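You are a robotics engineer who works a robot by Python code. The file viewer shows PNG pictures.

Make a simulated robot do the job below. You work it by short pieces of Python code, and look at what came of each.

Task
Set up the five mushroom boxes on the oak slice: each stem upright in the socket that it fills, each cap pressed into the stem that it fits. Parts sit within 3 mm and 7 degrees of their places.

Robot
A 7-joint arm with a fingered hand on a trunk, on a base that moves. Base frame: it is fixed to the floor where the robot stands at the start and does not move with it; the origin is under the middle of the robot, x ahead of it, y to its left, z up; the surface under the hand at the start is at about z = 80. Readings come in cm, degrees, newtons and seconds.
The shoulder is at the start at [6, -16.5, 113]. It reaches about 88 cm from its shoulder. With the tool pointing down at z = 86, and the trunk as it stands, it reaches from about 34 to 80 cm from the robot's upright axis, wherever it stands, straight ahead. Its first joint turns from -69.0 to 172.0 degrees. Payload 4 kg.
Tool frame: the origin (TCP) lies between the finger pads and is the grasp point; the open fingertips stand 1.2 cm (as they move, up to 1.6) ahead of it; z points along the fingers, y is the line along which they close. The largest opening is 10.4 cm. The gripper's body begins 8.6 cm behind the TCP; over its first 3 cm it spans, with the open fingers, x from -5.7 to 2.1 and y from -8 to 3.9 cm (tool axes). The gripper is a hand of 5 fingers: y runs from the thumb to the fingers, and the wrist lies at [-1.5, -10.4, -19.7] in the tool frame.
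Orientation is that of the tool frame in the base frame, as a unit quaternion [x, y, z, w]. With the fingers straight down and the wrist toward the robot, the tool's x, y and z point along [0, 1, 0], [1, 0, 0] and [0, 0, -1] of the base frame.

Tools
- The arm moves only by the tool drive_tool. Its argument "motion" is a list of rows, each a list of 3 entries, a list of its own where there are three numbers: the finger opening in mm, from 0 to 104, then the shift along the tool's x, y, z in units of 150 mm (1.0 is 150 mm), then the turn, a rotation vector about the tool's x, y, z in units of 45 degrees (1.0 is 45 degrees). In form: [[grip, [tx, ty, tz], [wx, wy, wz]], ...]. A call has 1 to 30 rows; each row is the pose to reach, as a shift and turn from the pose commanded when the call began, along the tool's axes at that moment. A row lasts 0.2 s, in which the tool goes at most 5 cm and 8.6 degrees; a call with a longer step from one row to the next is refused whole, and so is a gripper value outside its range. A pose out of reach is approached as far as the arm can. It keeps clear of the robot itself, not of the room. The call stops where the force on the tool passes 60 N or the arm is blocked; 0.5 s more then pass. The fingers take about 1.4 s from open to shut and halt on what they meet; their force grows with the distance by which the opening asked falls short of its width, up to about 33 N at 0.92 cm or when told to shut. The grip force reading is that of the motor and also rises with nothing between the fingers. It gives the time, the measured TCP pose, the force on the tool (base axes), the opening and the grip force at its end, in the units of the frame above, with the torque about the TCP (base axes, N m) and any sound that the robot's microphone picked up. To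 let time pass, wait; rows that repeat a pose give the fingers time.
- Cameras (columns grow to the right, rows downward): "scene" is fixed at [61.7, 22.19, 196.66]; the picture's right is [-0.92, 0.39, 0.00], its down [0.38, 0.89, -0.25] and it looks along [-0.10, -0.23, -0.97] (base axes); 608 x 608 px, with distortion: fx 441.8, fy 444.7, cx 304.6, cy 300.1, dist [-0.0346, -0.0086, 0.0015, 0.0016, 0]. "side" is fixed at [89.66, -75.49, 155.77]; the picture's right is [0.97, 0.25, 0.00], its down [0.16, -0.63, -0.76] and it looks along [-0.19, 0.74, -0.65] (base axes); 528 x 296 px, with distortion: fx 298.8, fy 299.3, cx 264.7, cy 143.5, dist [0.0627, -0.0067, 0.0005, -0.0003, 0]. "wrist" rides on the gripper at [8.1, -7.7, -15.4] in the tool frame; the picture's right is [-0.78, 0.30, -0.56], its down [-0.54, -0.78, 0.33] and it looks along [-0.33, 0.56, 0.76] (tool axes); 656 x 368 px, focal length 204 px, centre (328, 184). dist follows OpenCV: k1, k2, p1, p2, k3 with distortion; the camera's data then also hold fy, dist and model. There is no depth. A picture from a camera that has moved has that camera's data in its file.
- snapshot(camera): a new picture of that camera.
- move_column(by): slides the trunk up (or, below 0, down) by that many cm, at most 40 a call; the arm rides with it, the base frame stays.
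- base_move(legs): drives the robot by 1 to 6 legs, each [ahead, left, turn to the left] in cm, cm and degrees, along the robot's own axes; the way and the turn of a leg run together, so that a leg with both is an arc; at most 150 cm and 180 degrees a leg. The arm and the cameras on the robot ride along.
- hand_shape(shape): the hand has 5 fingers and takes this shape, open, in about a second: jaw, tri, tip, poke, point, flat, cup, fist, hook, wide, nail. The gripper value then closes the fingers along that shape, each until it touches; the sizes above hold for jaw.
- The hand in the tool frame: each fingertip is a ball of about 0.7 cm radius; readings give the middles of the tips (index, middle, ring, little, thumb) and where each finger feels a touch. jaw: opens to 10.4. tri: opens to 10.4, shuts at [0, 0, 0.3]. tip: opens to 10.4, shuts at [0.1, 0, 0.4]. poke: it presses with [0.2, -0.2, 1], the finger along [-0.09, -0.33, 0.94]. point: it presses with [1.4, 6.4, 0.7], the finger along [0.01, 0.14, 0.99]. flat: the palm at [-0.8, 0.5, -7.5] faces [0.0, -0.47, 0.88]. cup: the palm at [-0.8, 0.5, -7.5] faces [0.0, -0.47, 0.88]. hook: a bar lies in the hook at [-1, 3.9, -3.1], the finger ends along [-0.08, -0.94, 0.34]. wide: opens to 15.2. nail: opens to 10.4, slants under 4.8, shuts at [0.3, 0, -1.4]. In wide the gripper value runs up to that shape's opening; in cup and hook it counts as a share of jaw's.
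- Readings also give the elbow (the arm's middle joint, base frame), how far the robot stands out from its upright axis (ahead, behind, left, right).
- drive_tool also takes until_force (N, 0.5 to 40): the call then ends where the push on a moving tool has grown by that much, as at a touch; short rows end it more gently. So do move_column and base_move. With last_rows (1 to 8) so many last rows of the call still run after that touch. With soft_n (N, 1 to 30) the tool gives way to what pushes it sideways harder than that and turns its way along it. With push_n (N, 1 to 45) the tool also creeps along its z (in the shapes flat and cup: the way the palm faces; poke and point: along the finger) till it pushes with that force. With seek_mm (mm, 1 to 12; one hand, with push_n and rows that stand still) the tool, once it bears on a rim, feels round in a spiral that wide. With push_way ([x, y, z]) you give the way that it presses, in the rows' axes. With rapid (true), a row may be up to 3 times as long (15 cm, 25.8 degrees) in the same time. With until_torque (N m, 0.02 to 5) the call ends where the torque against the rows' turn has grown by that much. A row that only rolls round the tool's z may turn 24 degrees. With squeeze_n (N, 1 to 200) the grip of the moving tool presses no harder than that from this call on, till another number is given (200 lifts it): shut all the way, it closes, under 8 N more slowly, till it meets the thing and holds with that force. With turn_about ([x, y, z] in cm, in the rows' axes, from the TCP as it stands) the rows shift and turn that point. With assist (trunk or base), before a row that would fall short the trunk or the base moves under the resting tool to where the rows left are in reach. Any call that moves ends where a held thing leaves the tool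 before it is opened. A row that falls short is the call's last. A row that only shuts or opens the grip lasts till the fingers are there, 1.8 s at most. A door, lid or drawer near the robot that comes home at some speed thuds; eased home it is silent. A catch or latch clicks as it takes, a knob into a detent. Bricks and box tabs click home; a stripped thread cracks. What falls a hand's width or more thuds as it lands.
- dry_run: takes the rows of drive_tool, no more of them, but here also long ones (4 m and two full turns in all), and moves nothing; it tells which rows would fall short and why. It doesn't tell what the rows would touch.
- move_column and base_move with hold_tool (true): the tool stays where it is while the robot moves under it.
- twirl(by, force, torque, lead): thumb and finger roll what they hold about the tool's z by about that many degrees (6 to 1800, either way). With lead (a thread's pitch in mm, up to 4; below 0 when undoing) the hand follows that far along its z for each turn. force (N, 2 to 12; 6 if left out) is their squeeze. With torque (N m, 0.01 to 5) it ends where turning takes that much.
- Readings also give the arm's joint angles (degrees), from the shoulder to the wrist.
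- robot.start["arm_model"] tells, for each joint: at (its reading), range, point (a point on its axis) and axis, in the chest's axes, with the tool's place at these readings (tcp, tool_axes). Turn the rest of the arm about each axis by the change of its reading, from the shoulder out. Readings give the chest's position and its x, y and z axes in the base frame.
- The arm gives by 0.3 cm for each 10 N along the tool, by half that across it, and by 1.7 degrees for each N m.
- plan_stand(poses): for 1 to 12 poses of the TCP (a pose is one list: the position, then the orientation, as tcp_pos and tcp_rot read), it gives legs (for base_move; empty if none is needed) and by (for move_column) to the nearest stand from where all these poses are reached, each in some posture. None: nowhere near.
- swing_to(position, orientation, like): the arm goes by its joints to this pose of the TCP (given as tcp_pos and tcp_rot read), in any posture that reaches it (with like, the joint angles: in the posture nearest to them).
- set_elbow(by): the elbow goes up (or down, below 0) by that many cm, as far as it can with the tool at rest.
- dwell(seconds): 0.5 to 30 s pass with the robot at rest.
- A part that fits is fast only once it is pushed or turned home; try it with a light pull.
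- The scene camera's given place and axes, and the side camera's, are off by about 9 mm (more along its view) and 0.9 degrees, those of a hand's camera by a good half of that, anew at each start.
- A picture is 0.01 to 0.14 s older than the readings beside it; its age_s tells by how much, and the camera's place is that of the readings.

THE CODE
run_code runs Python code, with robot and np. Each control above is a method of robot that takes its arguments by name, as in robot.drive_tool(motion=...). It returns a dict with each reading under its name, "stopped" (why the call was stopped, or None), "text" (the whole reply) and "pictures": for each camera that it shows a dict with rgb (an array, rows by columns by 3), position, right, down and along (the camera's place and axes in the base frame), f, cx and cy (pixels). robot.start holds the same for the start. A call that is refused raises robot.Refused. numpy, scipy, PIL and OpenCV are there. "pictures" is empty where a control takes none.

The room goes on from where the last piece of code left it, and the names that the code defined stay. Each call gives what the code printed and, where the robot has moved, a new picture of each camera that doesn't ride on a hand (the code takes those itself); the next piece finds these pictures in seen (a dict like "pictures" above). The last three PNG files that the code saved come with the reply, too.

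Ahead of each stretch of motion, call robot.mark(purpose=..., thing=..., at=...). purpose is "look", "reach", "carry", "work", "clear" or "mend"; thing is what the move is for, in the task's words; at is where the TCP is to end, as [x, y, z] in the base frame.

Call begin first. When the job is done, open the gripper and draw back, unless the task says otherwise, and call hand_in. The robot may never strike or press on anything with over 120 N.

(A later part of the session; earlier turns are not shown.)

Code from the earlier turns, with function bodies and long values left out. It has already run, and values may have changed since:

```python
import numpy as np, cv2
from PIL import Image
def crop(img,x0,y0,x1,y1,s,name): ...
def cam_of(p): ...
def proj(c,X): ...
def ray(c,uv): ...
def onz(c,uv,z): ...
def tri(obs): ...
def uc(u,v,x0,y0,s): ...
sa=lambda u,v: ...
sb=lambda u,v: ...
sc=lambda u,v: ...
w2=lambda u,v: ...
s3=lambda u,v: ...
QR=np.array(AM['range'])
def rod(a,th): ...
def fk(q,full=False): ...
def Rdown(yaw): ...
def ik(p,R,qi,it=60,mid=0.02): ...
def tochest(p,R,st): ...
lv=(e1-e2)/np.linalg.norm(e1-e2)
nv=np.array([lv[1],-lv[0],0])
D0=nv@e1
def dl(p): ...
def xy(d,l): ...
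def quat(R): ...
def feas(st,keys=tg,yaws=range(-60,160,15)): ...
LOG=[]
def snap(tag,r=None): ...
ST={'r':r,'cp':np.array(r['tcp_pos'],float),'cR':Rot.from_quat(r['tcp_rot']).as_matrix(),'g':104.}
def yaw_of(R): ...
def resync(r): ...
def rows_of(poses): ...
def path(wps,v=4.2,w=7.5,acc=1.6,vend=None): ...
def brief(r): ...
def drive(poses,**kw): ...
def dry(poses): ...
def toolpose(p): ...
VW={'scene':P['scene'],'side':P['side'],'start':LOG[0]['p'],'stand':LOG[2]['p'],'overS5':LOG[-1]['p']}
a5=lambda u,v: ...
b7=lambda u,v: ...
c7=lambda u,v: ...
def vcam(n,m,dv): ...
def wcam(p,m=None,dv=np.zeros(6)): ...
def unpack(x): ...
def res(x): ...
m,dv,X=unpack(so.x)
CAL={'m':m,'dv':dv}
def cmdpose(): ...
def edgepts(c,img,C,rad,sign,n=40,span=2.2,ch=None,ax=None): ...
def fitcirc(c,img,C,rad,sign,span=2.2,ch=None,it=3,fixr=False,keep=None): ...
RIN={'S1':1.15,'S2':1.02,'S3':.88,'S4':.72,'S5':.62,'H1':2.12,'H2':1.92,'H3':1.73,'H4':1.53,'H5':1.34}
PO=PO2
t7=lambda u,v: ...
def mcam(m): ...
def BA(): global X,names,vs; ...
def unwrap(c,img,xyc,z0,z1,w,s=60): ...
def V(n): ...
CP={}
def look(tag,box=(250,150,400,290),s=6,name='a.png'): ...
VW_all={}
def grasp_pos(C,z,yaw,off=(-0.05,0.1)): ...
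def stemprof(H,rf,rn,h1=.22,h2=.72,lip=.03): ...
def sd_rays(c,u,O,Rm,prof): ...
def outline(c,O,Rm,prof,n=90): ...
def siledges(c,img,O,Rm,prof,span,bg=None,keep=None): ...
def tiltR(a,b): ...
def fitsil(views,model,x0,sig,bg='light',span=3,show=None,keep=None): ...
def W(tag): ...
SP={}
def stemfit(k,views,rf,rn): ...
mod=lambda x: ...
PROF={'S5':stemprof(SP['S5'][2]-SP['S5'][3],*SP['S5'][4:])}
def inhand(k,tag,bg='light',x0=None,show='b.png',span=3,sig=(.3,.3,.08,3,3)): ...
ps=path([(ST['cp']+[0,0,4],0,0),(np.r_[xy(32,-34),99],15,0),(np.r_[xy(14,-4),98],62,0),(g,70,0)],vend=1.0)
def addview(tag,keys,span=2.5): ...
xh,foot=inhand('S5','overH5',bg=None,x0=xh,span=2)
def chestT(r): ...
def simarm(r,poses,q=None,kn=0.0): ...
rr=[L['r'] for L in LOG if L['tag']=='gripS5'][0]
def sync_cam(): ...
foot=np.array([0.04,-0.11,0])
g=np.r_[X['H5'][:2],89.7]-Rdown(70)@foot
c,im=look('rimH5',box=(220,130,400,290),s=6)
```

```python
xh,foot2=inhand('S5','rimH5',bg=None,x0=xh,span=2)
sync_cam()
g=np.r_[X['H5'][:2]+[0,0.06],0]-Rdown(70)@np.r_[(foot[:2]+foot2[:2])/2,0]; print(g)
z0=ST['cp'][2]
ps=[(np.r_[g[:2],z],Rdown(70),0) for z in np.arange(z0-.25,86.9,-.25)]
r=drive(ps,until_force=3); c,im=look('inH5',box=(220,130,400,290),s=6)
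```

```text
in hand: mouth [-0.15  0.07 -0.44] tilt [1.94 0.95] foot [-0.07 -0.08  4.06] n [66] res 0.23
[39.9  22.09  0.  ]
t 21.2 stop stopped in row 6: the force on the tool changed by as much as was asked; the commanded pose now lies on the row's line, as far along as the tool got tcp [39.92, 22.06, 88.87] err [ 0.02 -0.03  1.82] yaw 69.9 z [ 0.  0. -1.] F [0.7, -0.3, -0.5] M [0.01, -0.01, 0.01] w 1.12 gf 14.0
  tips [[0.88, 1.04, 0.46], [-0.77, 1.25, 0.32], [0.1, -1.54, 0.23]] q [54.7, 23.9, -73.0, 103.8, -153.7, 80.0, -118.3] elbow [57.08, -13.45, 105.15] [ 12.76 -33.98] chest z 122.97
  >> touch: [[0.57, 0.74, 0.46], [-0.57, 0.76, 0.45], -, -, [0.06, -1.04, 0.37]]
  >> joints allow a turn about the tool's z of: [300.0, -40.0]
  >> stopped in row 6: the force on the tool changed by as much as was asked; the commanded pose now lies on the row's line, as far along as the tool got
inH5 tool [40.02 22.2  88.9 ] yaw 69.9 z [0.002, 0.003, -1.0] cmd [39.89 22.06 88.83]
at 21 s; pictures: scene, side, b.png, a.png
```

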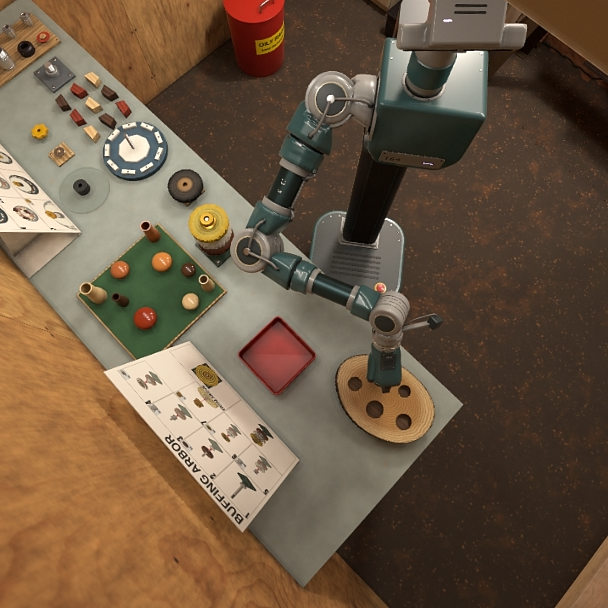

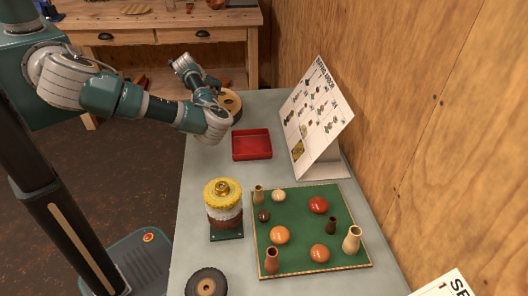

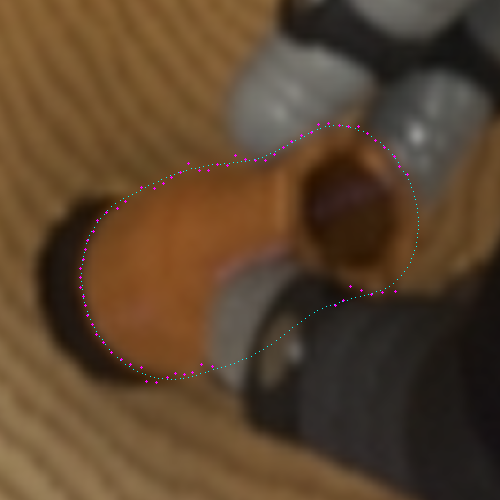

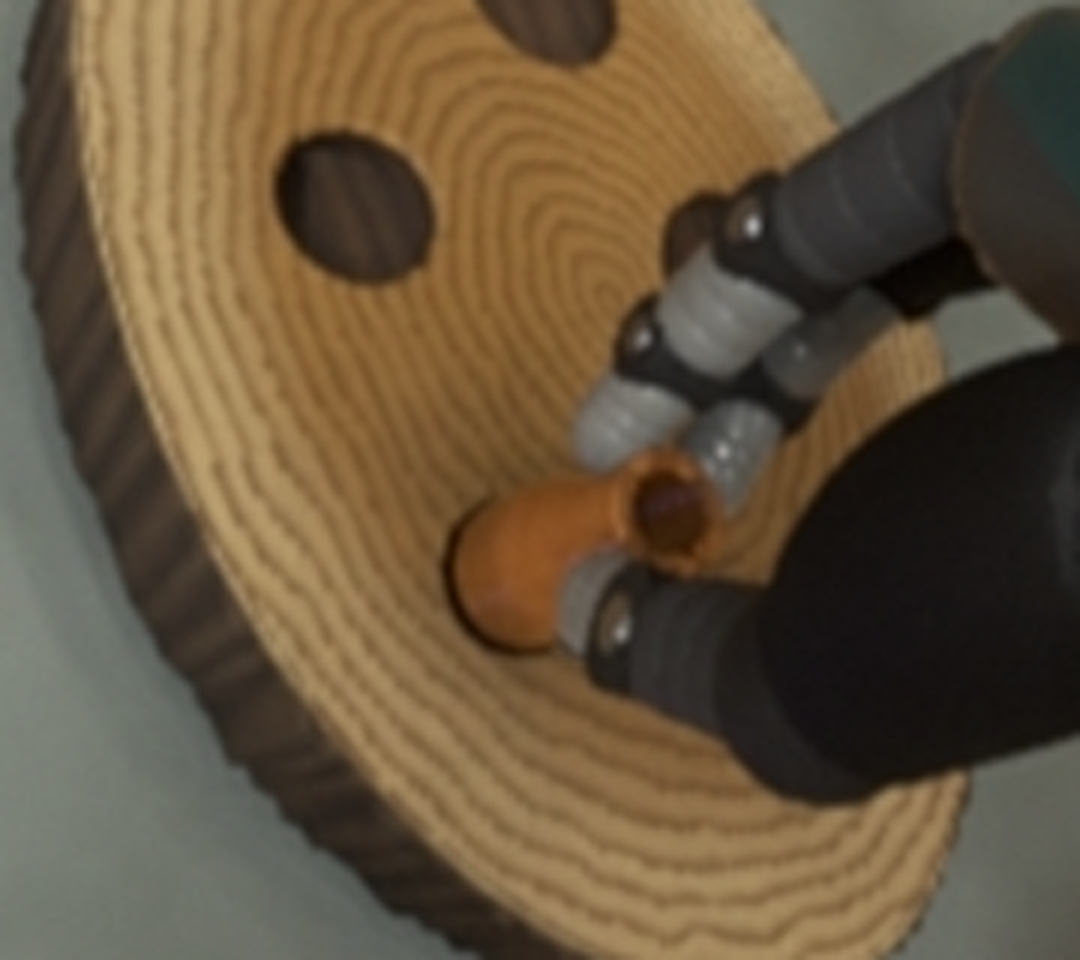

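```python
for k in ['H4']:
    C,rad,e,n=fitcirc(c,im,X[k],RIN[k],1); print(k,C-X[k],rad,e,n)
u0=proj(c,X['H5'])[0]
C,rad,e,n=fitcirc(c,im,X['H5'],1.34,1,span=1.5,fixr=True,keep=lambda u:((u-u0)@np.array([-.9,.45]))>1); print('H5',C,C-X['H5'],e,n)
xh2,foot3=inhand('S5','inH5',bg=None,x0=xh,span=1.5)
print(ST['at']+ST['aR']@foot3)
def overlay(c,im,circles,cen,h=30,S=15,name='a.png'):
    m=np.round(proj(c,cen)[0]).astype(int); Mx=np.array([[S,0,-(m[0]-h)*S],[0,S,-(m[1]-h)*S]],float); a=cv2.warpAffine(np.ascontiguousarray(im),Mx,(2*h*S,2*h*S),flags=cv2.INTER_CUBIC)
    t=np.linspace(0,2*np.pi,90)
    for C,rad,col in circles:
        for q in proj(c,np.array(C)+rad*np.c_[np.cos(t),np.sin(t),0*t]): cv2.circle(a,tuple(((q-m+h)*S).astype(int).tolist()),1,col,-1)
    if name: Image.fromarray(a).save(name)
    return a
_=overlay(c,im,[(X['H5'],1.34,(0,255,0))],X['H5']+[0,0,2])
```

```text
H4 [0.06 0.09 0.  ] 1.5251114584216199 0.013336730834674015 40
H5 [39.95 22.   84.82] [0.07 0.07 0.  ] 0.02120285492601448 18
in hand: mouth [-0.11  0.   -0.54] tilt [4.27 0.37] foot [-0.08 -0.33  3.95] n [64] res 0.30
[39.99 21.88 84.95]
at 21 s; pictures: b.png, a.png
```

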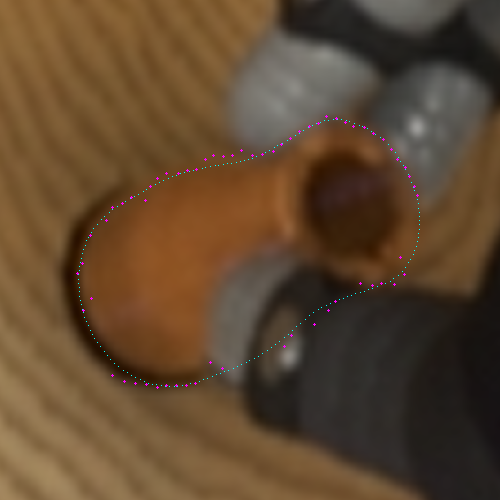

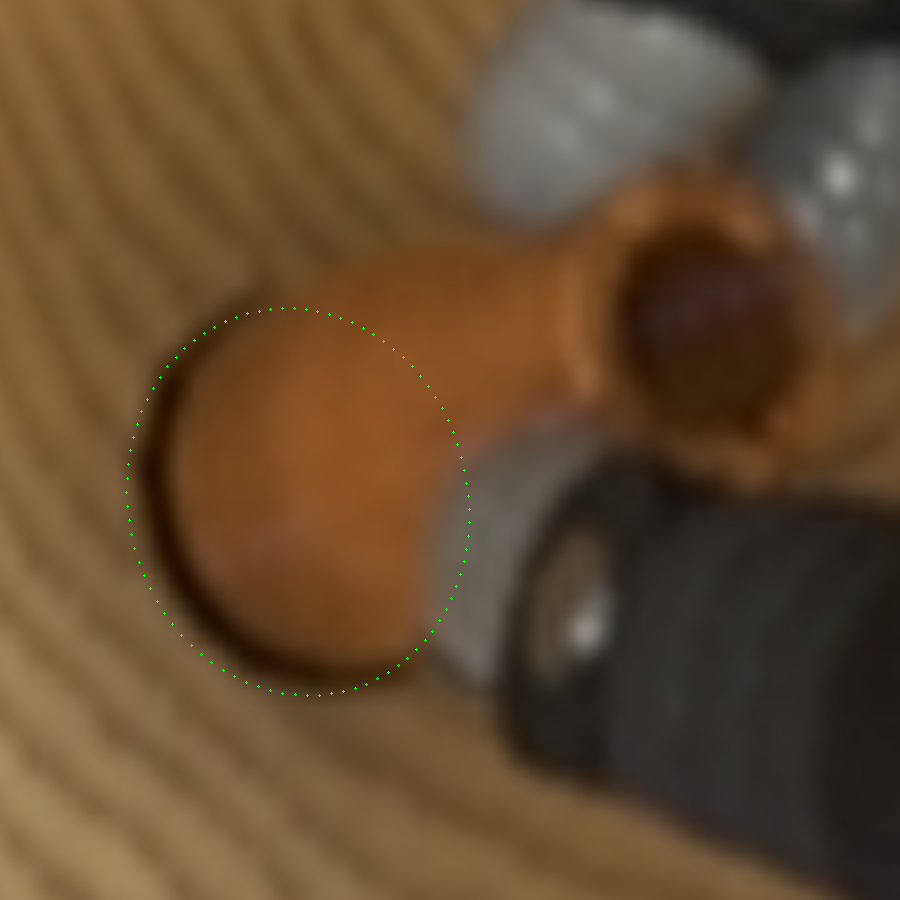

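```python
sync_cam(); z0=ST['cp'][2]; a=ST['cp'][:2].copy(); b=a+np.array([-0.04,-0.17])
ps=[(np.r_[b,z0],Rdown(70),0)]+[(np.r_[b,z],Rdown(70),0) for z in np.arange(z0-.2,86.9,-.2)]
r=drive(ps,until_force=6); c,im=look('inH5b',box=(220,130,400,290),s=6,name=None)
_=overlay(c,im,[(X['H5'],1.34,(0,255,0))],X['H5']+[0,0,2])
```

```text
t 23.7 stop stopped in row 10: the force on the tool changed by as much as was asked; the commanded pose now lies on the row's line, as far along as the tool got tcp [39.83, 21.95, 87.75] err [-0.15 -0.08  0.65] yaw 70.4 z [-0.   -0.01 -1.  ] F [0.7, 0.0, 1.9] M [0.01, 0.02, -0.02] w 1.17 gf 14.3
  tips [[0.88, 1.04, 0.46], [-0.77, 1.25, 0.32], [0.01, -1.5, 0.35]] q [54.2, 24.0, -73.6, 102.9, -153.7, 78.5, -118.6] elbow [56.93, -13.66, 104.7] [ 12.54 -34.11] chest z 122.97
  >> touch: [[0.6, 0.7, 0.38], [-0.65, 0.84, 0.39], -, -, [0.01, -1.02, 0.27]]
  >> joints allow a turn about the tool's z of: [330.0, -40.0]
  >> stopped in row 10: the force on the tool changed by as much as was asked; the commanded pose now lies on the row's line, as far along as the tool got
inH5b tool [39.95 22.04 87.83] yaw 70.4 z [-0.001, -0.005, -1.0] cmd [39.81 21.86 87.76]
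at 24 s; pictures: scene, side, a.png
```

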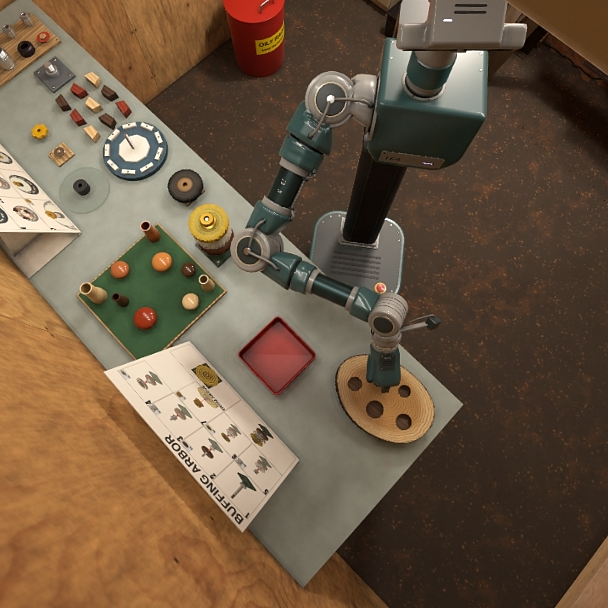

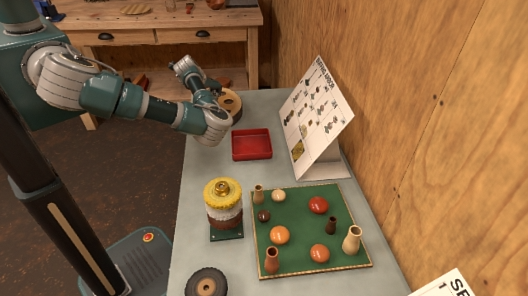

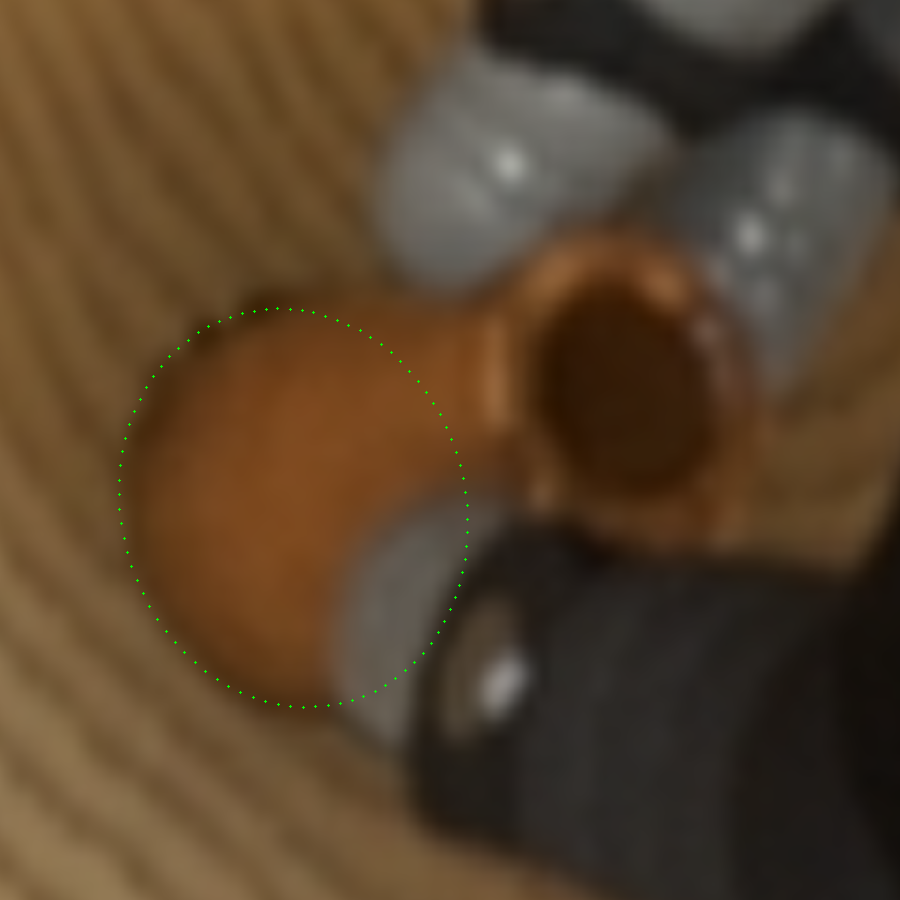

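```python
robot.mark(purpose='work',thing='smallest stem',at=[39.9,22.0,87.7])
r=drive([(ST['cp'],ST['cR'],0)]*4,push_n=8); c,im=look('inH5c',name=None)
_=overlay(c,im,[(X['H5'],1.34,(0,255,0))],X['H5']+[0,0,2])
crop(np.clip(VW_all['overH5']['rgb'].astype(float)*2.2,0,255).astype(np.uint8),240,125,345,245,9,'b.png')
```

```text
t 24.6 stop None tcp [39.73, 22.01, 87.67] err [-0.1   0.06 -0.08] yaw 70.4 z [-0. -0. -1.] F [0.2, -0.5, 7.8] M [0.03, 0.0, 0.02] w 1.05 gf 13.8
  tips [[0.88, 1.04, 0.46], [-0.85, 1.17, 0.42], [0.01, -1.5, 0.35]] q [54.1, 24.0, -73.7, 102.7, -153.9, 78.2, -118.5] elbow [56.93, -13.66, 104.7] [ 12.54 -34.11] chest z 123.06
  >> mean force: [0.01, -0.26, 5.12]
  >> touch: [[0.62, 0.68, 0.37], [-0.6, 0.83, 0.45], -, -, [0.07, -0.91, 0.38]]
  >> joints allow a turn about the tool's z of: [310.0, -40.0]
inH5c tool [39.97 22.08 87.61] yaw 70.4 z [-0.001, -0.001, -1.0] cmd [39.85 21.91 87.36]
at 25 s; pictures: scene, side, a.png, b.png
```

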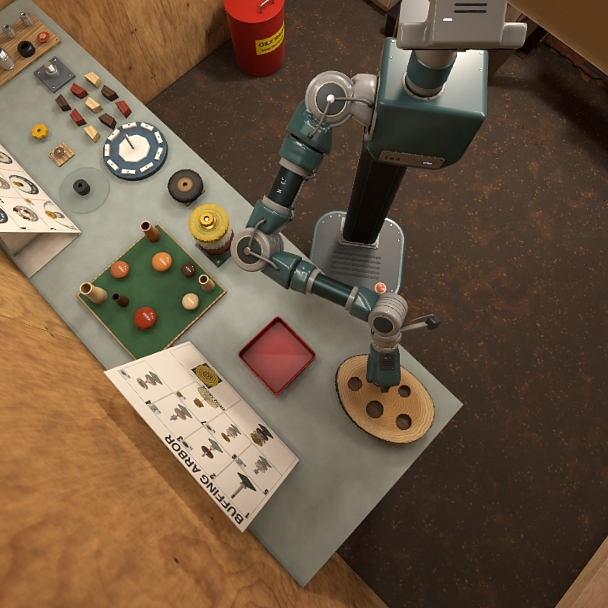

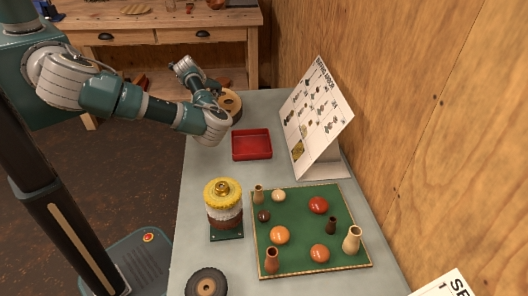

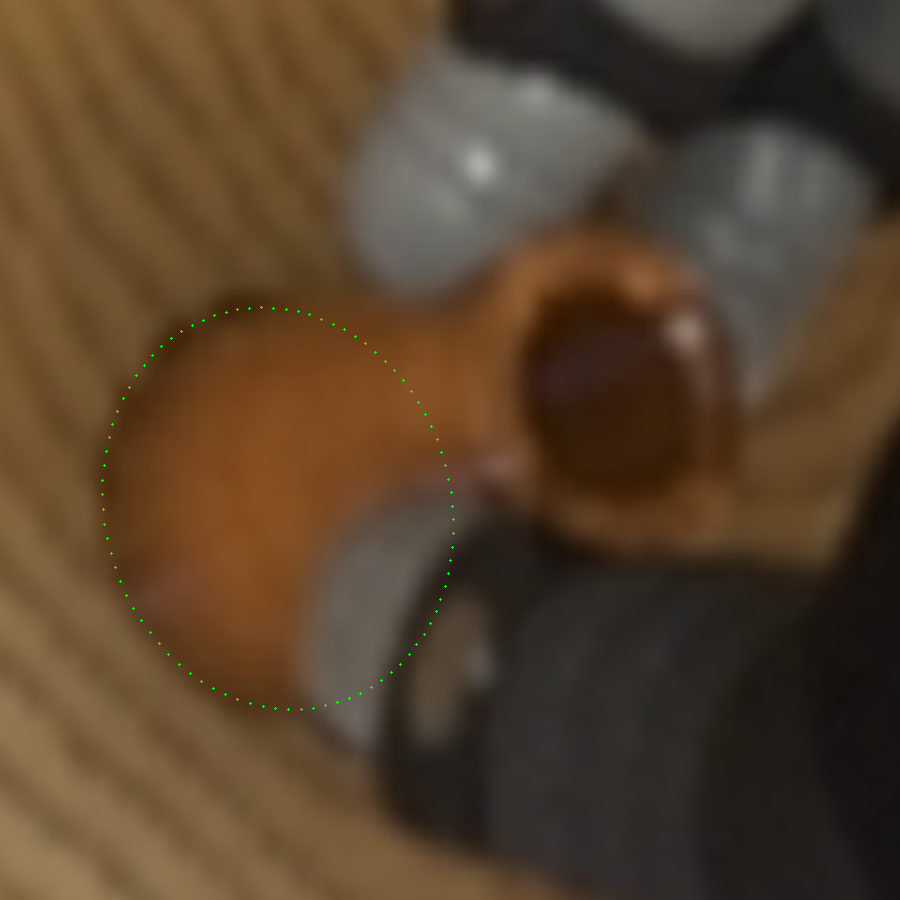

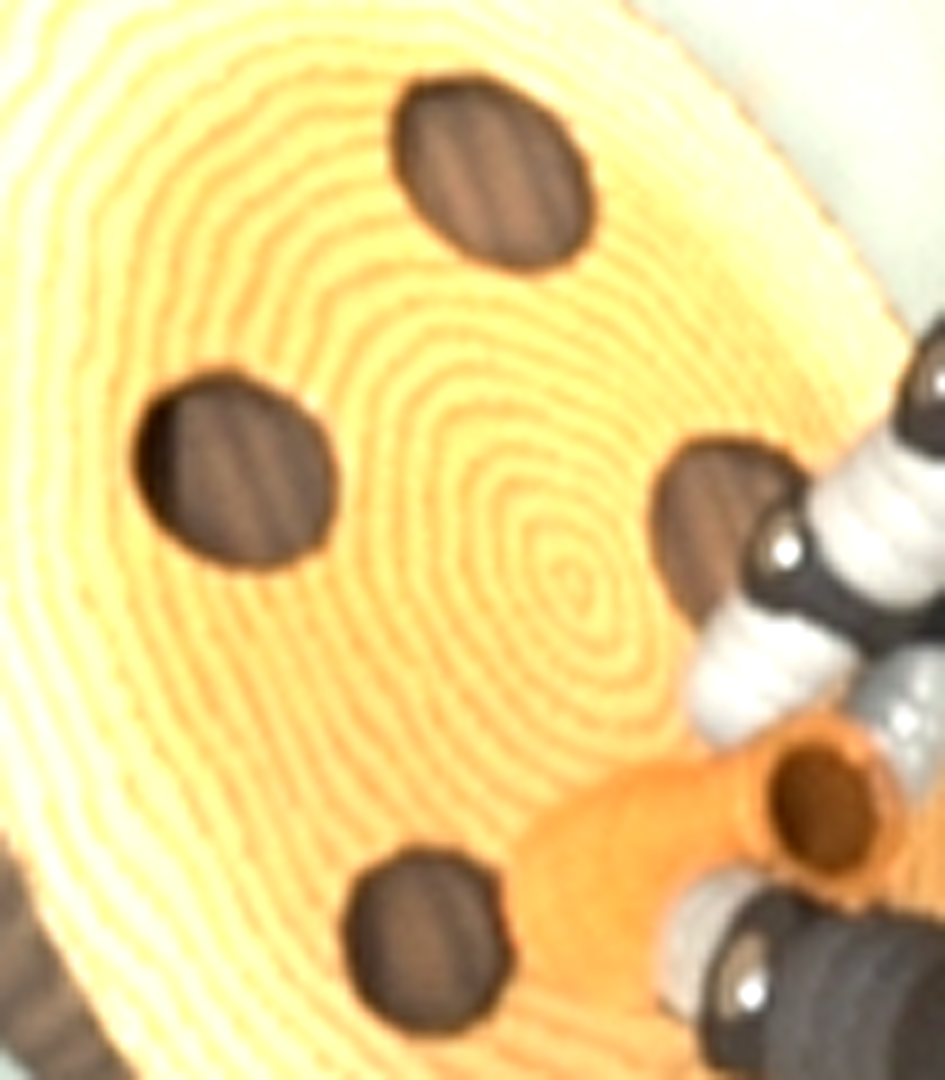

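```python
Image.fromarray(np.hstack([unwrap(*V(n),X['arb'],78,104,7,s=30) for n in ['side','start']])).save('a.png')
# finger joints from the pictures
cm=mcam(CAL['m'])
def onx(c,uv,x): d=ray(c,uv)[0]; return c['t']+d*(x-c['t'][0])/d[0]
a6=lambda u,v:uc(u,v,250,150,6)
print('idx DIP,PIP',onx(cm,a6(490,142),1.5),onx(cm,a6(595,35),1.7),'thumb IP',onx(cm,a6(408,590),.7))
cs=V('side')[0]; t0,R0=toolpose(LOG[1]['p']); cst=dict(cs); cst['t']=R0.T@(cs['t']-t0); cst['R']=cs['R']@R0
s8=lambda u,v:uc(u,v,90,10,8)
for nm,uv,x in [('ring low',(600,750),-3),('ring out',(636,725),-3),('little low',(545,743),-4.3),('little mcp',(508,600),-5.3),('ring mcp',(572,575),-3.5),('mid pip',(735,695),-1.7),('mid tip',(757,805),-.9)]: print(nm,onx(cst,s8(*uv),x))
```

```text
elev 51
elev 52
idx DIP,PIP [ 1.5   3.55 -0.88] [ 1.7   4.16 -3.48] thumb IP [ 0.7  -3.57 -1.65]
ring low [-3.    2.73 -2.74]
ring out [-3.    4.15 -3.85]
little low [-4.3   1.91 -3.64]
little mcp [-5.3   2.75 -8.98]
ring mcp [-3.5   3.64 -8.93]
mid pip [-1.7   6.78 -4.55]
mid tip [-0.9   6.24 -0.05]
at 25 s; pictures: a.png
```

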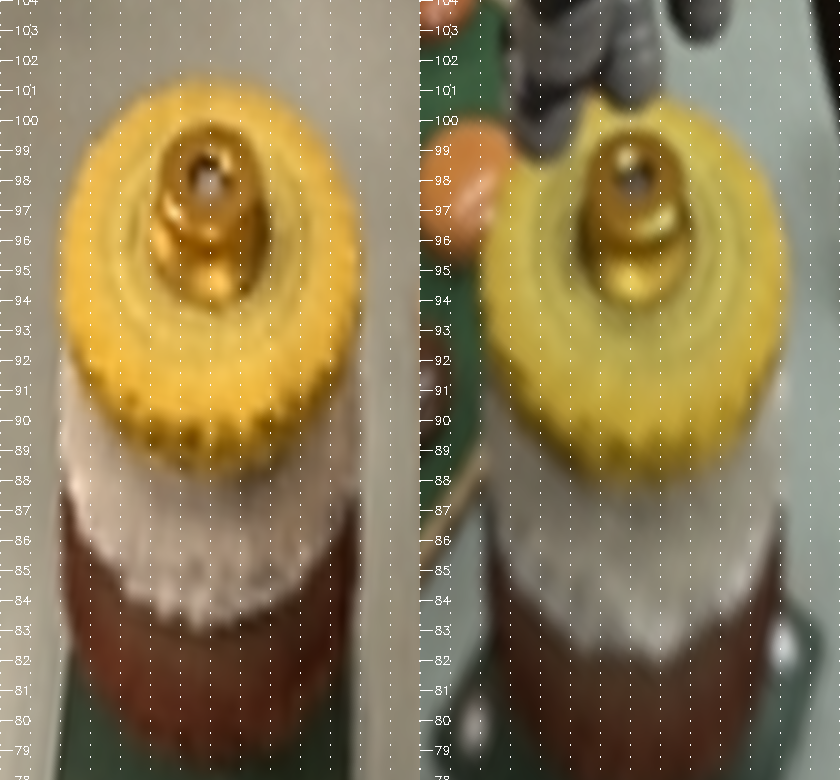

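```python
def seg(a,b,ra,rb,n=5): return [np.r_[np.array(a)*(1-t)+np.array(b)*t,ra*(1-t)+rb*t] for t in np.linspace(0,1,n)]
def hand_spheres(g):
    y=g/20+.7; S=[]
    for x in (.9,-.9):
        S+=seg((x,y,.35),(x,y+.8,-1),.7,.8,3)+seg((x,y+.8,-1),(x,.65*y+2.6,-3.6),.8,.9,4)+seg((x,.65*y+2.6,-3.6),(x*1.4,3,-9),.9,1.1)
    S+=seg((0,-y,.3),(0,-y-.9,-1.6),.75,.95,3)+seg((0,-y-.9,-1.6),(0,-.5*y-3.2,-5),.95,1.4)+seg((0,-.5*y-3.2,-5),(0,-5,-9),1.4,2.2)
    S+=seg((-2.9,3,-3.6),(-2.6,-.7,-5),.95,.8)+seg((-2.9,3,-3.6),(-3.2,3.2,-9),.95,1)+seg((-4.5,2,-4.4),(-3.7,-.9,-5.5),.9,.8)+seg((-4.5,2,-4.4),(-4.9,2.4,-9),.9,.9)
    for x in (-4.3,-2,.7): S+=seg((x,2.3,-10),(x*.7-.5,-5,-12.5),1.6,2.4)
    S+=seg((-1.5,-6,-14),(-1.5,-10.4,-19.7),4,4.8)+seg((2,-9,-18),(8.6,-8.5,-16.3),1,1)+[np.r_[8.6,-8.5,-16.3,2.4]]
    return np.array(S)
RO={'S1':1.62,'S2':1.47,'S3':1.32,'S4':1.17,'S5':1.02}; RF={'S1':2.15,'S2':1.95,'S3':1.75,'S4':1.55,'S5':1.35}
RC={'Cred':3.0,'Cor':2.7,'Cdor':2.5,'Ccr':2.25,'Cbr':1.9}
WORLD={k:X[k].copy() for k in RO}; WORLD.update({k:CP[k].copy() for k in RC}); WORLD['S5']=np.r_[39.95,22.03,88.25]
def cyls(skip=()):
    o=[('arbor',*X['arb'][:2],5.2,95.8),('nut',*X['arb'][:2],2.0,98.4)]
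    for k,v in WORLD.items():
        if k in skip: continue
        if k in RO: o+=[(k,*v[:2],RO[k],v[2]),(k,*v[:2],RF[k],v[2]-.5*(X[k][2]-81.4))]
        else: o+=[(k,*v[:2],RC[k],v[2]+.5),(k,*v[:2],RC[k]*.7,v[2]+1.5)]
    return o
def clear_sph(Q,rad,skip=()):
    best=(99,'')
    for k,x,y,rr,zt in cyls(skip):
        h=np.hypot(Q[:,0]-x,Q[:,1]-y)-rr; v=Q[:,2]-zt
        d=(np.where((h<0)&(v<0),np.maximum(h,v),np.hypot(np.maximum(h,0),np.maximum(v,0)))-rad).min()
        if d<best[0]: best=(round(float(d),1),k)
    D=Q@nv-D0; L=Q@lv
    for k,dd,ll in [('card',((38.7+(np.minimum(Q[:,2],107)-81.2)*.585)-D)*.86,np.maximum(-37-L,0)),('card2',((40+(np.minimum(Q[:,2],107)-81.2)*.585)-D)*.86,np.maximum(L+82,0)),('wall',58.5-D,0*L)]:
        d=(np.sqrt(np.maximum(dd,0)**2+ll**2+(np.maximum(Q[:,2]-107,0)**2 if k!='wall' else 0))-rad).min()
        if d<best[0]: best=(round(float(d),1),k)
    return best
def clear_hand(p,R,g,skip=()):
    S=hand_spheres(g); return clear_sph(p+S[:,:3]@R.T,S[:,3],skip)
def clear_arm(J):
    S=np.array(seg(J[1],J[3],6,5.5,8)+[np.r_[J[3],8]]+seg(J[3],J[5],5.5,4.5,8)); return clear_sph(S[:,:3],S[:,3])
def check(poses,skip=(),verbose=False):
    sim=simarm(ST['r'],poses); h=[clear_hand(p,R,max(g,20),skip) for p,R,g in poses]; a=[clear_arm(J) for q,J,e in sim]
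    mg=[np.minimum(q-QR[:,0],QR[:,1]-q) for q,J,e in sim]
    print(len(poses),'rows; hand',min(h),'row',h.index(min(h)),'arm',min(a),'row',a.index(min(a)),'ik err %.2f'%max(e for _,_,e in sim),'joint margins',np.min(mg,0).round(0),'end q',sim[-1][0].round(0),'elbow z %.0f'%sim[-1][1][3][2])
for k in ['S3','S2','S1','S4']:
    print(k,[(y,clear_hand(np.r_[X[k][:2],X[k][2]-.8],Rdown(y),RO[k]*20+18,(k,))) for y in range(-45,61,15)])
```

```text
S3 [(-45, (1.2, 'arbor')), (-30, (1.9, 'arbor')), (-15, (2.1, 'arbor')), (0, (1.9, 'arbor')), (15, (1.7, 'arbor')), (30, (0.9, 'arbor')), (45, (0.2, 'arbor')), (60, (0.0, 'arbor'))]
S2 [(-45, (5.3, 'Cor')), (-30, (5.7, 'arbor')), (-15, (6.4, 'arbor')), (0, (5.8, 'nut')), (15, (5.1, 'nut')), (30, (5.1, 'Cor')), (45, (4.6, 'Cor')), (60, (4.3, 'Cor'))]
S1 [(-45, (2.4, 'S4')), (-30, (2.3, 'S4')), (-15, (2.6, 'S4')), (0, (3.2, 'S4')), (15, (3.9, 'S4')), (30, (4.7, 'S4')), (45, (4.9, 'wall')), (60, (4.4, 'wall'))]
S4 [(-45, (-0.0, 'S1')), (-30, (0.0, 'S1')), (-15, (0.1, 'S1')), (0, (0.3, 'S1')), (15, (0.3, 'S1')), (30, (0.1, 'S1')), (45, (0.4, 'S1')), (60, (1.2, 'S1'))]
at 25 s; pictures: none, as the robot has not moved
```

```python
ST['cp']=ST['at']+[0,0,-.25]
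def release_rows(g,n=3,up=.25):
    return [(ST['cp']+[0,0,up*min(1,(i+1)/2)],ST['cR'],g*(i+1)/n if i else g*.7) for i in range(1)]
def then(first,wps,**kw):
    sv=dict(ST); ST['cp'],ST['cR'],ST['g']=first[-1]; ps=path(wps,**kw); ST.update(sv); return first+ps
p0=ST['cp']+[0,0,.25]
gS3=grasp_pos(X['S3'],X['S3'][2]-.75,-5,(0,.1))
first=[(p0,ST['cR'],36)]*3
ps=then(first,[(p0+[0,0,4],70,40),(np.r_[xy(14,-6),100],58,44),(np.r_[xy(25,-33),101],12,46),(gS3+[0,0,6],-5,46),(gS3,-5,44)],vend=.6)
check(ps,('S5','S3')); dry(ps)
robot.mark(purpose='clear',thing='smallest stem',at=[float(a) for a in p0+[0,0,4]])
```

```text
24 rows; hand (1.9, 'arbor') row 23 arm (4.8, 'nut') row 9 ik err 0.00 joint margins [97. 47. 73. 13. 10. 17. 53.] end q [  31.   91.  -64.  123. -147.   74.  -64.] elbow z 123
24 rows; every row is in reach
fingertips at the last pose, as now bent (base frame): [[72.9, -17.5, 86.8], [73.0, -19.3, 86.8], [71.2, -20.8, 93.7], [70.9, -22.0, 94.3], [70.4, -18.2, 86.9]]
at 25 s; pictures: scene, side
```

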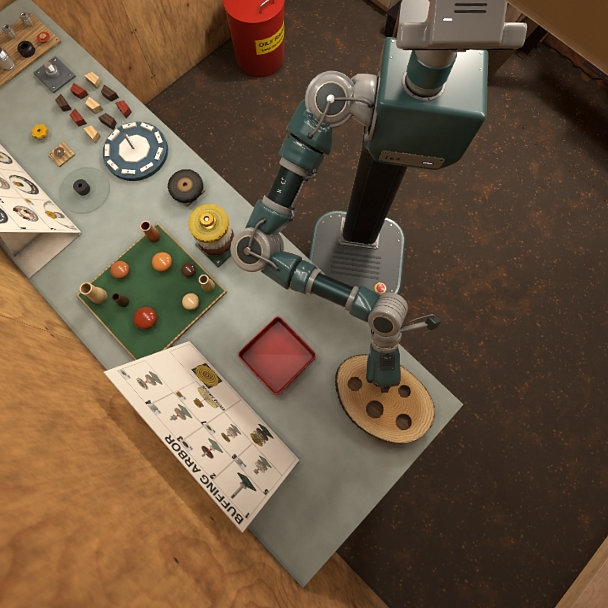

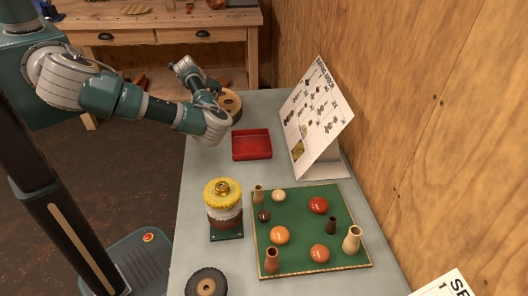

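```python
import ast
def cmdfull():
    def tips(sh):
        t=robot.dry_run(motion=[[float(ST['g']),[float(a)/15 for a in sh],[0,0,0]]])['text']
        return np.array(ast.literal_eval(t.split('(base frame): ')[1].split('\n')[0]))
    F0=tips([0,0,0]); A=np.stack([(tips(150*e)-F0).mean(0)/150 for e in np.eye(3)],1); u,s,vt=np.linalg.svd(A); R=u@vt
    assert abs(s-1).max()<.01,s
    return (F0-np.array(ST['r']['fingertips'])@R.T).mean(0),R
OFFT=np.array([.18,.2,.1]); OFFS=np.array([.11,.14,.06])
def rebase(off):
    p,R=cmdfull(); ST['cp']=p+off; ST['cR']=R
rebase(OFFS); print(ST['cp'],yaw_of(ST['cR']),ST['cR'][:,2].round(4).tolist())
p0=ST['cp']+[0,0,.25]
robot.mark(purpose='clear',thing='smallest stem',at=[float(a) for a in p0+[0,0,6]])
r=drive(then([(p0,ST['cR'],36)]*3,[(p0+[0,0,6],70,42)],acc=2))
c,im=look('relS5',box=(220,130,400,290),s=5,name='b.png')
rebase(OFFT)
ps=path([(np.r_[xy(14,-6),100],58,44),(np.r_[xy(25,-33),101],12,46),(gS3+[0,0,6],-5,46),(gS3,-5,44)],vend=.6)
check(ps,('S5','S3'))
robot.mark(purpose='reach',thing='middle stem',at=[float(a) for a in gS3])
r=drive(ps); c,im=look('atS3')
```

```text
[39.96 22.05 87.42] 70.1480788826534 [-0.0008, -0.0025, -1.0]
t 26.5 stop None tcp [39.88, 21.81, 93.8] err [-0.08 -0.24  0.13] yaw 69.8 z [-0. -0. -1.] F [-0.7, -0.3, 0.4] M [0.0, 0.01, 0.01] w 3.93 gf 0.0
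  tips [[0.87, 2.82, 0.44], [-0.9, 2.77, 0.4], [0.03, -2.91, 0.46]] q [59.6, 24.1, -71.0, 107.2, -148.1, 85.3, -118.4] elbow [57.74, -12.54, 107.59] [ 13.71 -33.38] chest z 123.04
  >> joints allow a turn about the tool's z of: [300.0, -40.0]
relS5 tool [39.9  22.08 93.74] yaw 69.9 z [-0.0, -0.003, -1.0] cmd [39.79 21.93 93.52]
20 rows; hand (1.9, 'arbor') row 19 arm (5.2, 'nut') row 5 ik err 0.00 joint margins [98. 49. 77. 13. 17. 18. 53.] end q [  32.   92.  -66.  123. -147.   73.  -65.] elbow z 123
t 31.0 stop None tcp [71.94, -18.32, 87.12] err [-0.24 -0.3  -0.13] yaw -4.9 z [-0. -0. -1.] F [1.1, 0.3, -0.2] M [0.01, 0.0, -0.05] w 4.21 gf 0.1
  tips [[0.88, 2.9, 0.42], [-0.96, 2.94, 0.36], [-0.01, -2.94, 0.38]] q [31.5, 91.9, -65.2, 124.7, -147.2, 74.4, -64.2] elbow [62.45, -46.71, 122.62] [  5.2  -66.81] chest z 122.97
  >> joints allow a turn about the tool's z of: [360.0, -180.0]
atS3 tool [ 72.1  -18.27  87.31] yaw -4.8 z [-0.002, -0.005, -1.0] cmd [ 72.06 -18.23  87.19]
at 31 s; pictures: scene, side, b.png, a.png
```

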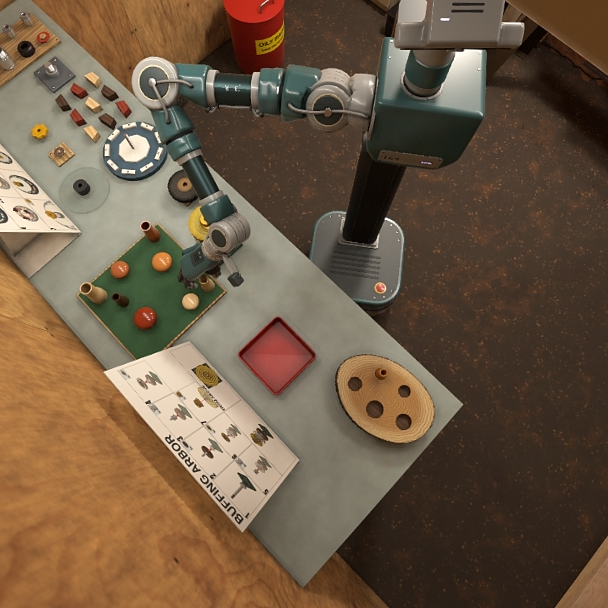

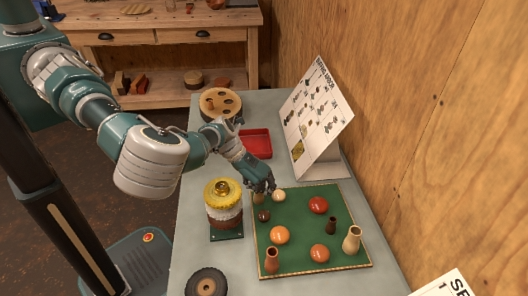

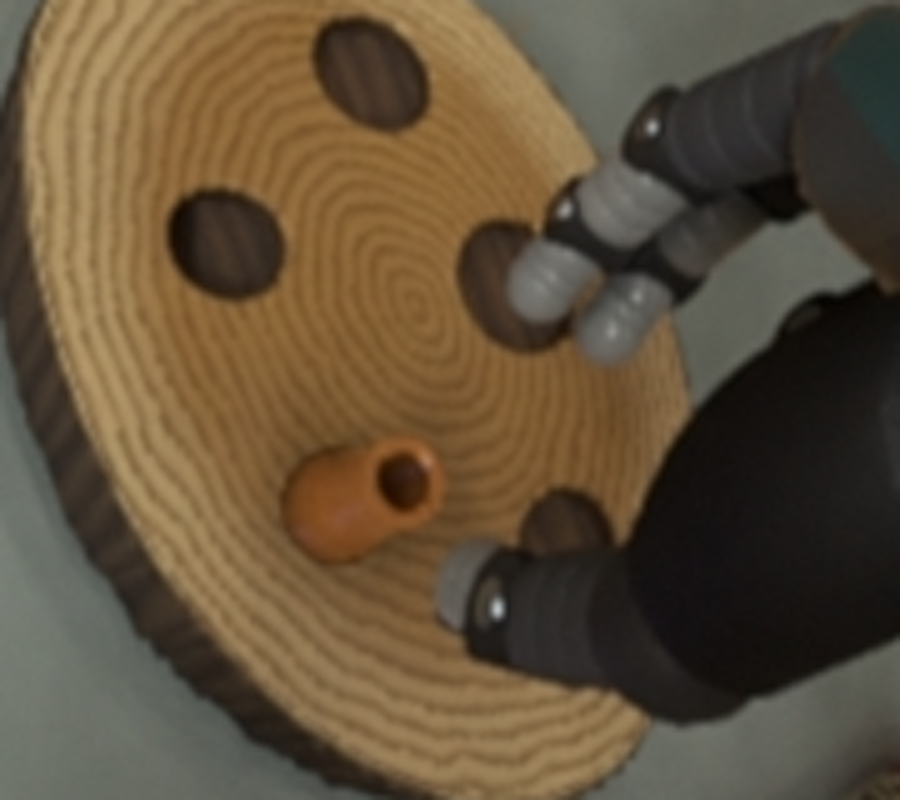

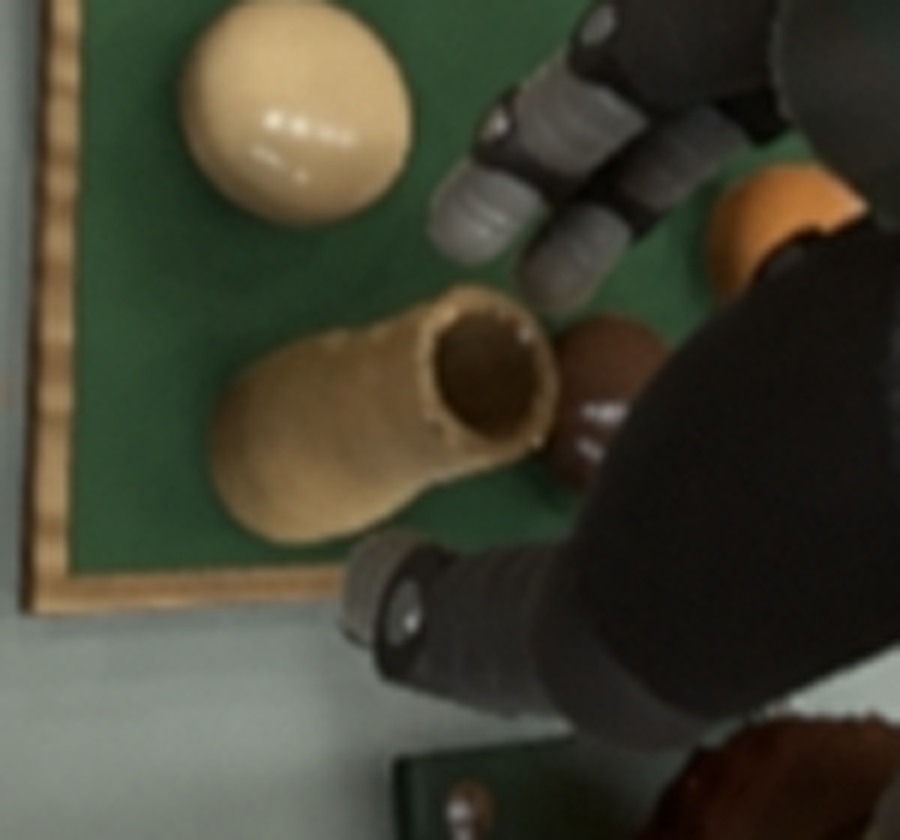

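```python
def stemfit(k,views,rf,rn,bg='green'):
    mod=lambda x:(x[:3],np.eye(3),stemprof(x[2]-x[3],*x[4:]))
    x,so,im=fitsil(views,mod,[*X[k],81.9,rf,rn,.25,.72,.02],[.3,.3,.05,.2,.1,.06,.1,.1,.03],show=True,bg=bg); print(k,x,'med res %.2f'%(np.median(np.abs(so.fun))*.4)); SP[k]=x
    PROF[k]=stemprof(x[2]-x[3],*x[4:]); Image.fromarray(im).save('b.png')
stemfit('S3',[W('atS3')],1.72,1.29)
print('in tool',ST['aR'].T@(SP['S3'][:3]-ST['at']))
C,rad,e,n=fitcirc(c,im,X['S3'],RIN['S3'],1,span=2); print(C,rad,e,n,'in tool',ST['aR'].T@(C-ST['at']))
c2,im2=W('relS5'); print(fitcirc(c2,im2,[39.9,22,88.25],.63,1))
for k in ['H2','H4']: print(k,fitcirc(c2,im2,X[k],RIN[k],1)[0]-X[k])
```

```text
S3 [ 72.2  -18.08  88.01  81.76   1.71   1.31   0.25   0.69   0.01] med res 0.10
in tool [ 0.19  0.09 -0.7 ]
[ 72.22 -18.16  88.  ] 0.9524050805881603 0.020963538754246336 40 in tool [ 0.12  0.12 -0.69]
(array([39.97, 22.1 , 88.25]), np.float64(0.6404364283962057), np.float64(0.01221480571996908), 40)
H2 [-0.07  0.12  0.  ]
H4 [-0.06  0.11  0.  ]
at 31 s; pictures: b.png
```

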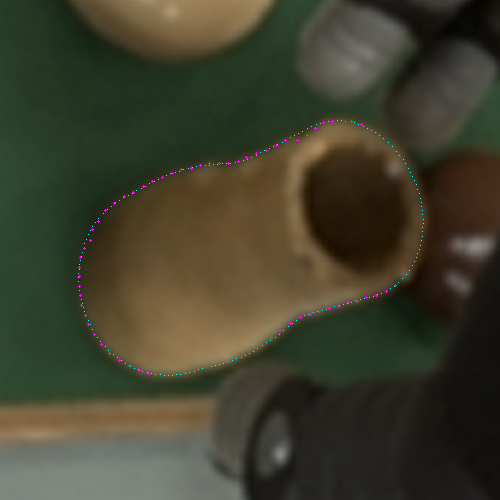

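```python
def grip_at(dtool,gpre,sq=14):
    ST['cp']=ST['at'].copy(); p=ST['cp']+ST['aR']@np.array(dtool,float)
    first=[(p,ST['cR'],gpre)] if np.linalg.norm(dtool)>.1 else []
    return drive(first+[(p,ST['cR'],0)],squeeze_n=sq)
r=grip_at([.16,.07,0],36)
c,im=look('gripS3',name=None); xh,foot=inhand('S3','gripS3',bg='green',x0=[0,0,-.7,0,0])
```

```text
t 32.9 stop None tcp [72.1, -18.14, 87.13] err [-0.08 -0.02 -0.18] yaw -4.9 z [-0. -0. -1.] F [0.2, 0.4, -0.3] M [0.0, 0.03, -0.02] w 1.91 gf 13.7
  tips [[0.78, 1.51, 0.37], [-0.95, 1.69, 0.39], [0.0, -1.74, 0.2]] q [31.6, 91.5, -65.1, 124.4, -147.1, 74.6, -64.5] elbow [62.59, -46.51, 122.58] [  5.4  -66.67] chest z 122.97
  >> touch: [[0.55, 1.15, 0.42], [-0.79, 1.27, 0.35], -, -, [-0.15, -1.25, 0.18]]
  >> joints allow a turn about the tool's z of: [360.0, -180.0]
gripS3 tool [ 72.28 -17.98  87.23] yaw -4.8 z [-0.003, -0.003, -1.0] cmd [ 72.15 -18.06  87.18]
in hand: mouth [-0.15 -0.03 -0.73] tilt [ 0.57 -0.26] foot [-0.18 -0.09  5.52] n [34] res 0.11
at 33 s; pictures: scene, side, b.png
```

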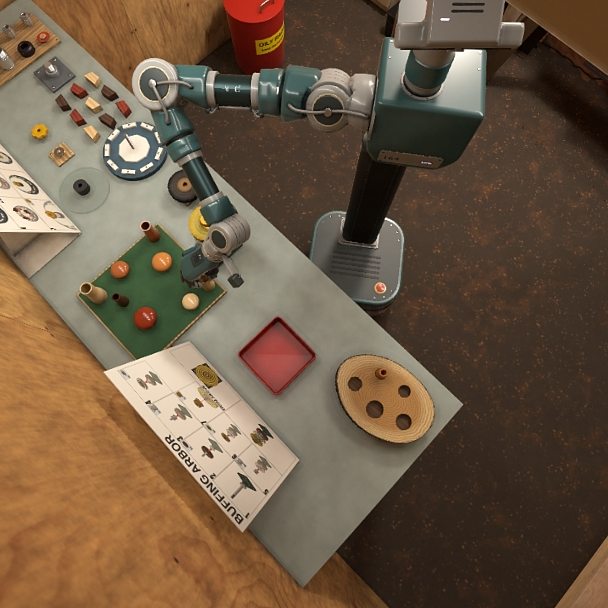

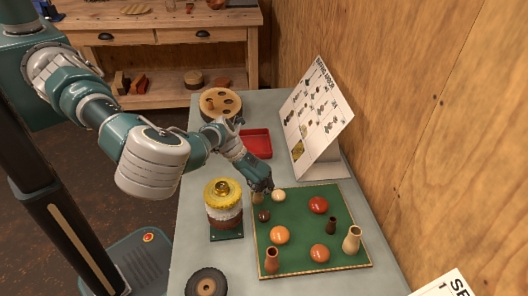

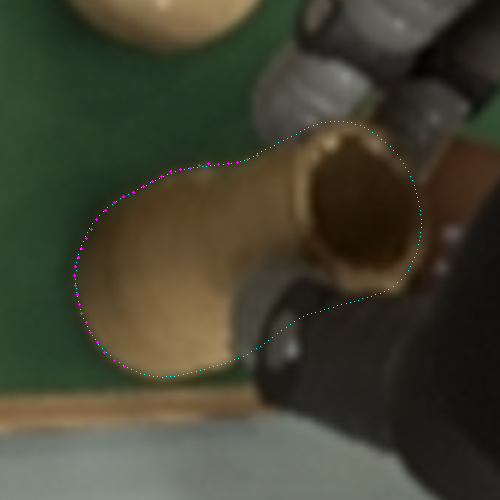

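```python
def carry_to(k,h,foot,yaw,mid,above=1.2,label=''):
    rebase(OFFS); L=ST['cp'][2]-81.45
    g=np.r_[X[h][:2]+[0,.08],84.83+L+above]-Rdown(yaw)@np.r_[foot[:2],0]
    ps=path([(ST['cp']+[0,0,5],ST['cR'],0)]+[(np.r_[xy(d,l),z],y,0) for d,l,z,y in mid]+[(g+[0,0,2.5],yaw,0),(g,yaw,0)],vend=.6)
    check(ps,(k,))
    cl=[clear_sph(np.array([p+[0,0,-L+RF[k]*.6],p+[0,0,-L/2]]),np.array([RF[k]*1.15]*2),(k,)) for p,R,_ in ps]; print('load clearance',min(cl))
    return ps,g,L
ps,g,L=carry_to('S3','H3',foot,70,[(24,-33,100,12),(19,-10,99,55)])
robot.mark(purpose='carry',thing='middle stem',at=[float(g[0]),float(g[1]),float(g[2]-2.7)])
r=drive(ps); c,im=look('rimH3',box=(200,110,400,300),s=5)
```

```text
19 rows; hand (2.8, 'arbor') row 0 arm (4.0, 'nut') row 11 ik err 0.00 joint margins [99. 51. 81. 12. 17. 20. 44.] end q [  56.   30.  -66.  103. -147.   77. -128.] elbow z 107
load clearance (2.0, 'Ccr')
t 37.3 stop None tcp [46.8, 21.8, 91.67] err [-0.03  0.01 -0.15] yaw 70.0 z [-0.  0. -1.] F [0.3, -0.3, -0.9] M [0.0, -0.02, 0.0] w 1.91 gf 14.0
  tips [[0.98, 1.29, 0.34], [-0.95, 1.69, 0.39], [-0.12, -1.66, 0.25]] q [56.7, 31.3, -67.7, 103.6, -146.3, 76.7, -126.0] elbow [59.73, -16.7, 107.01] [ 13.99 -37.99] chest z 123.11
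  >> touch: [[0.53, 1.06, 0.3], [-0.79, 1.29, 0.32], -, -, [-0.15, -1.19, 0.27]]
  >> joints allow a turn about the tool's z of: [310.0, -40.0]
rimH3 tool [46.91 21.79 91.7 ] yaw 69.9 z [-0.002, -0.001, -1.0] cmd [46.7  21.64 91.81]
at 37 s; pictures: scene, side, a.png
```

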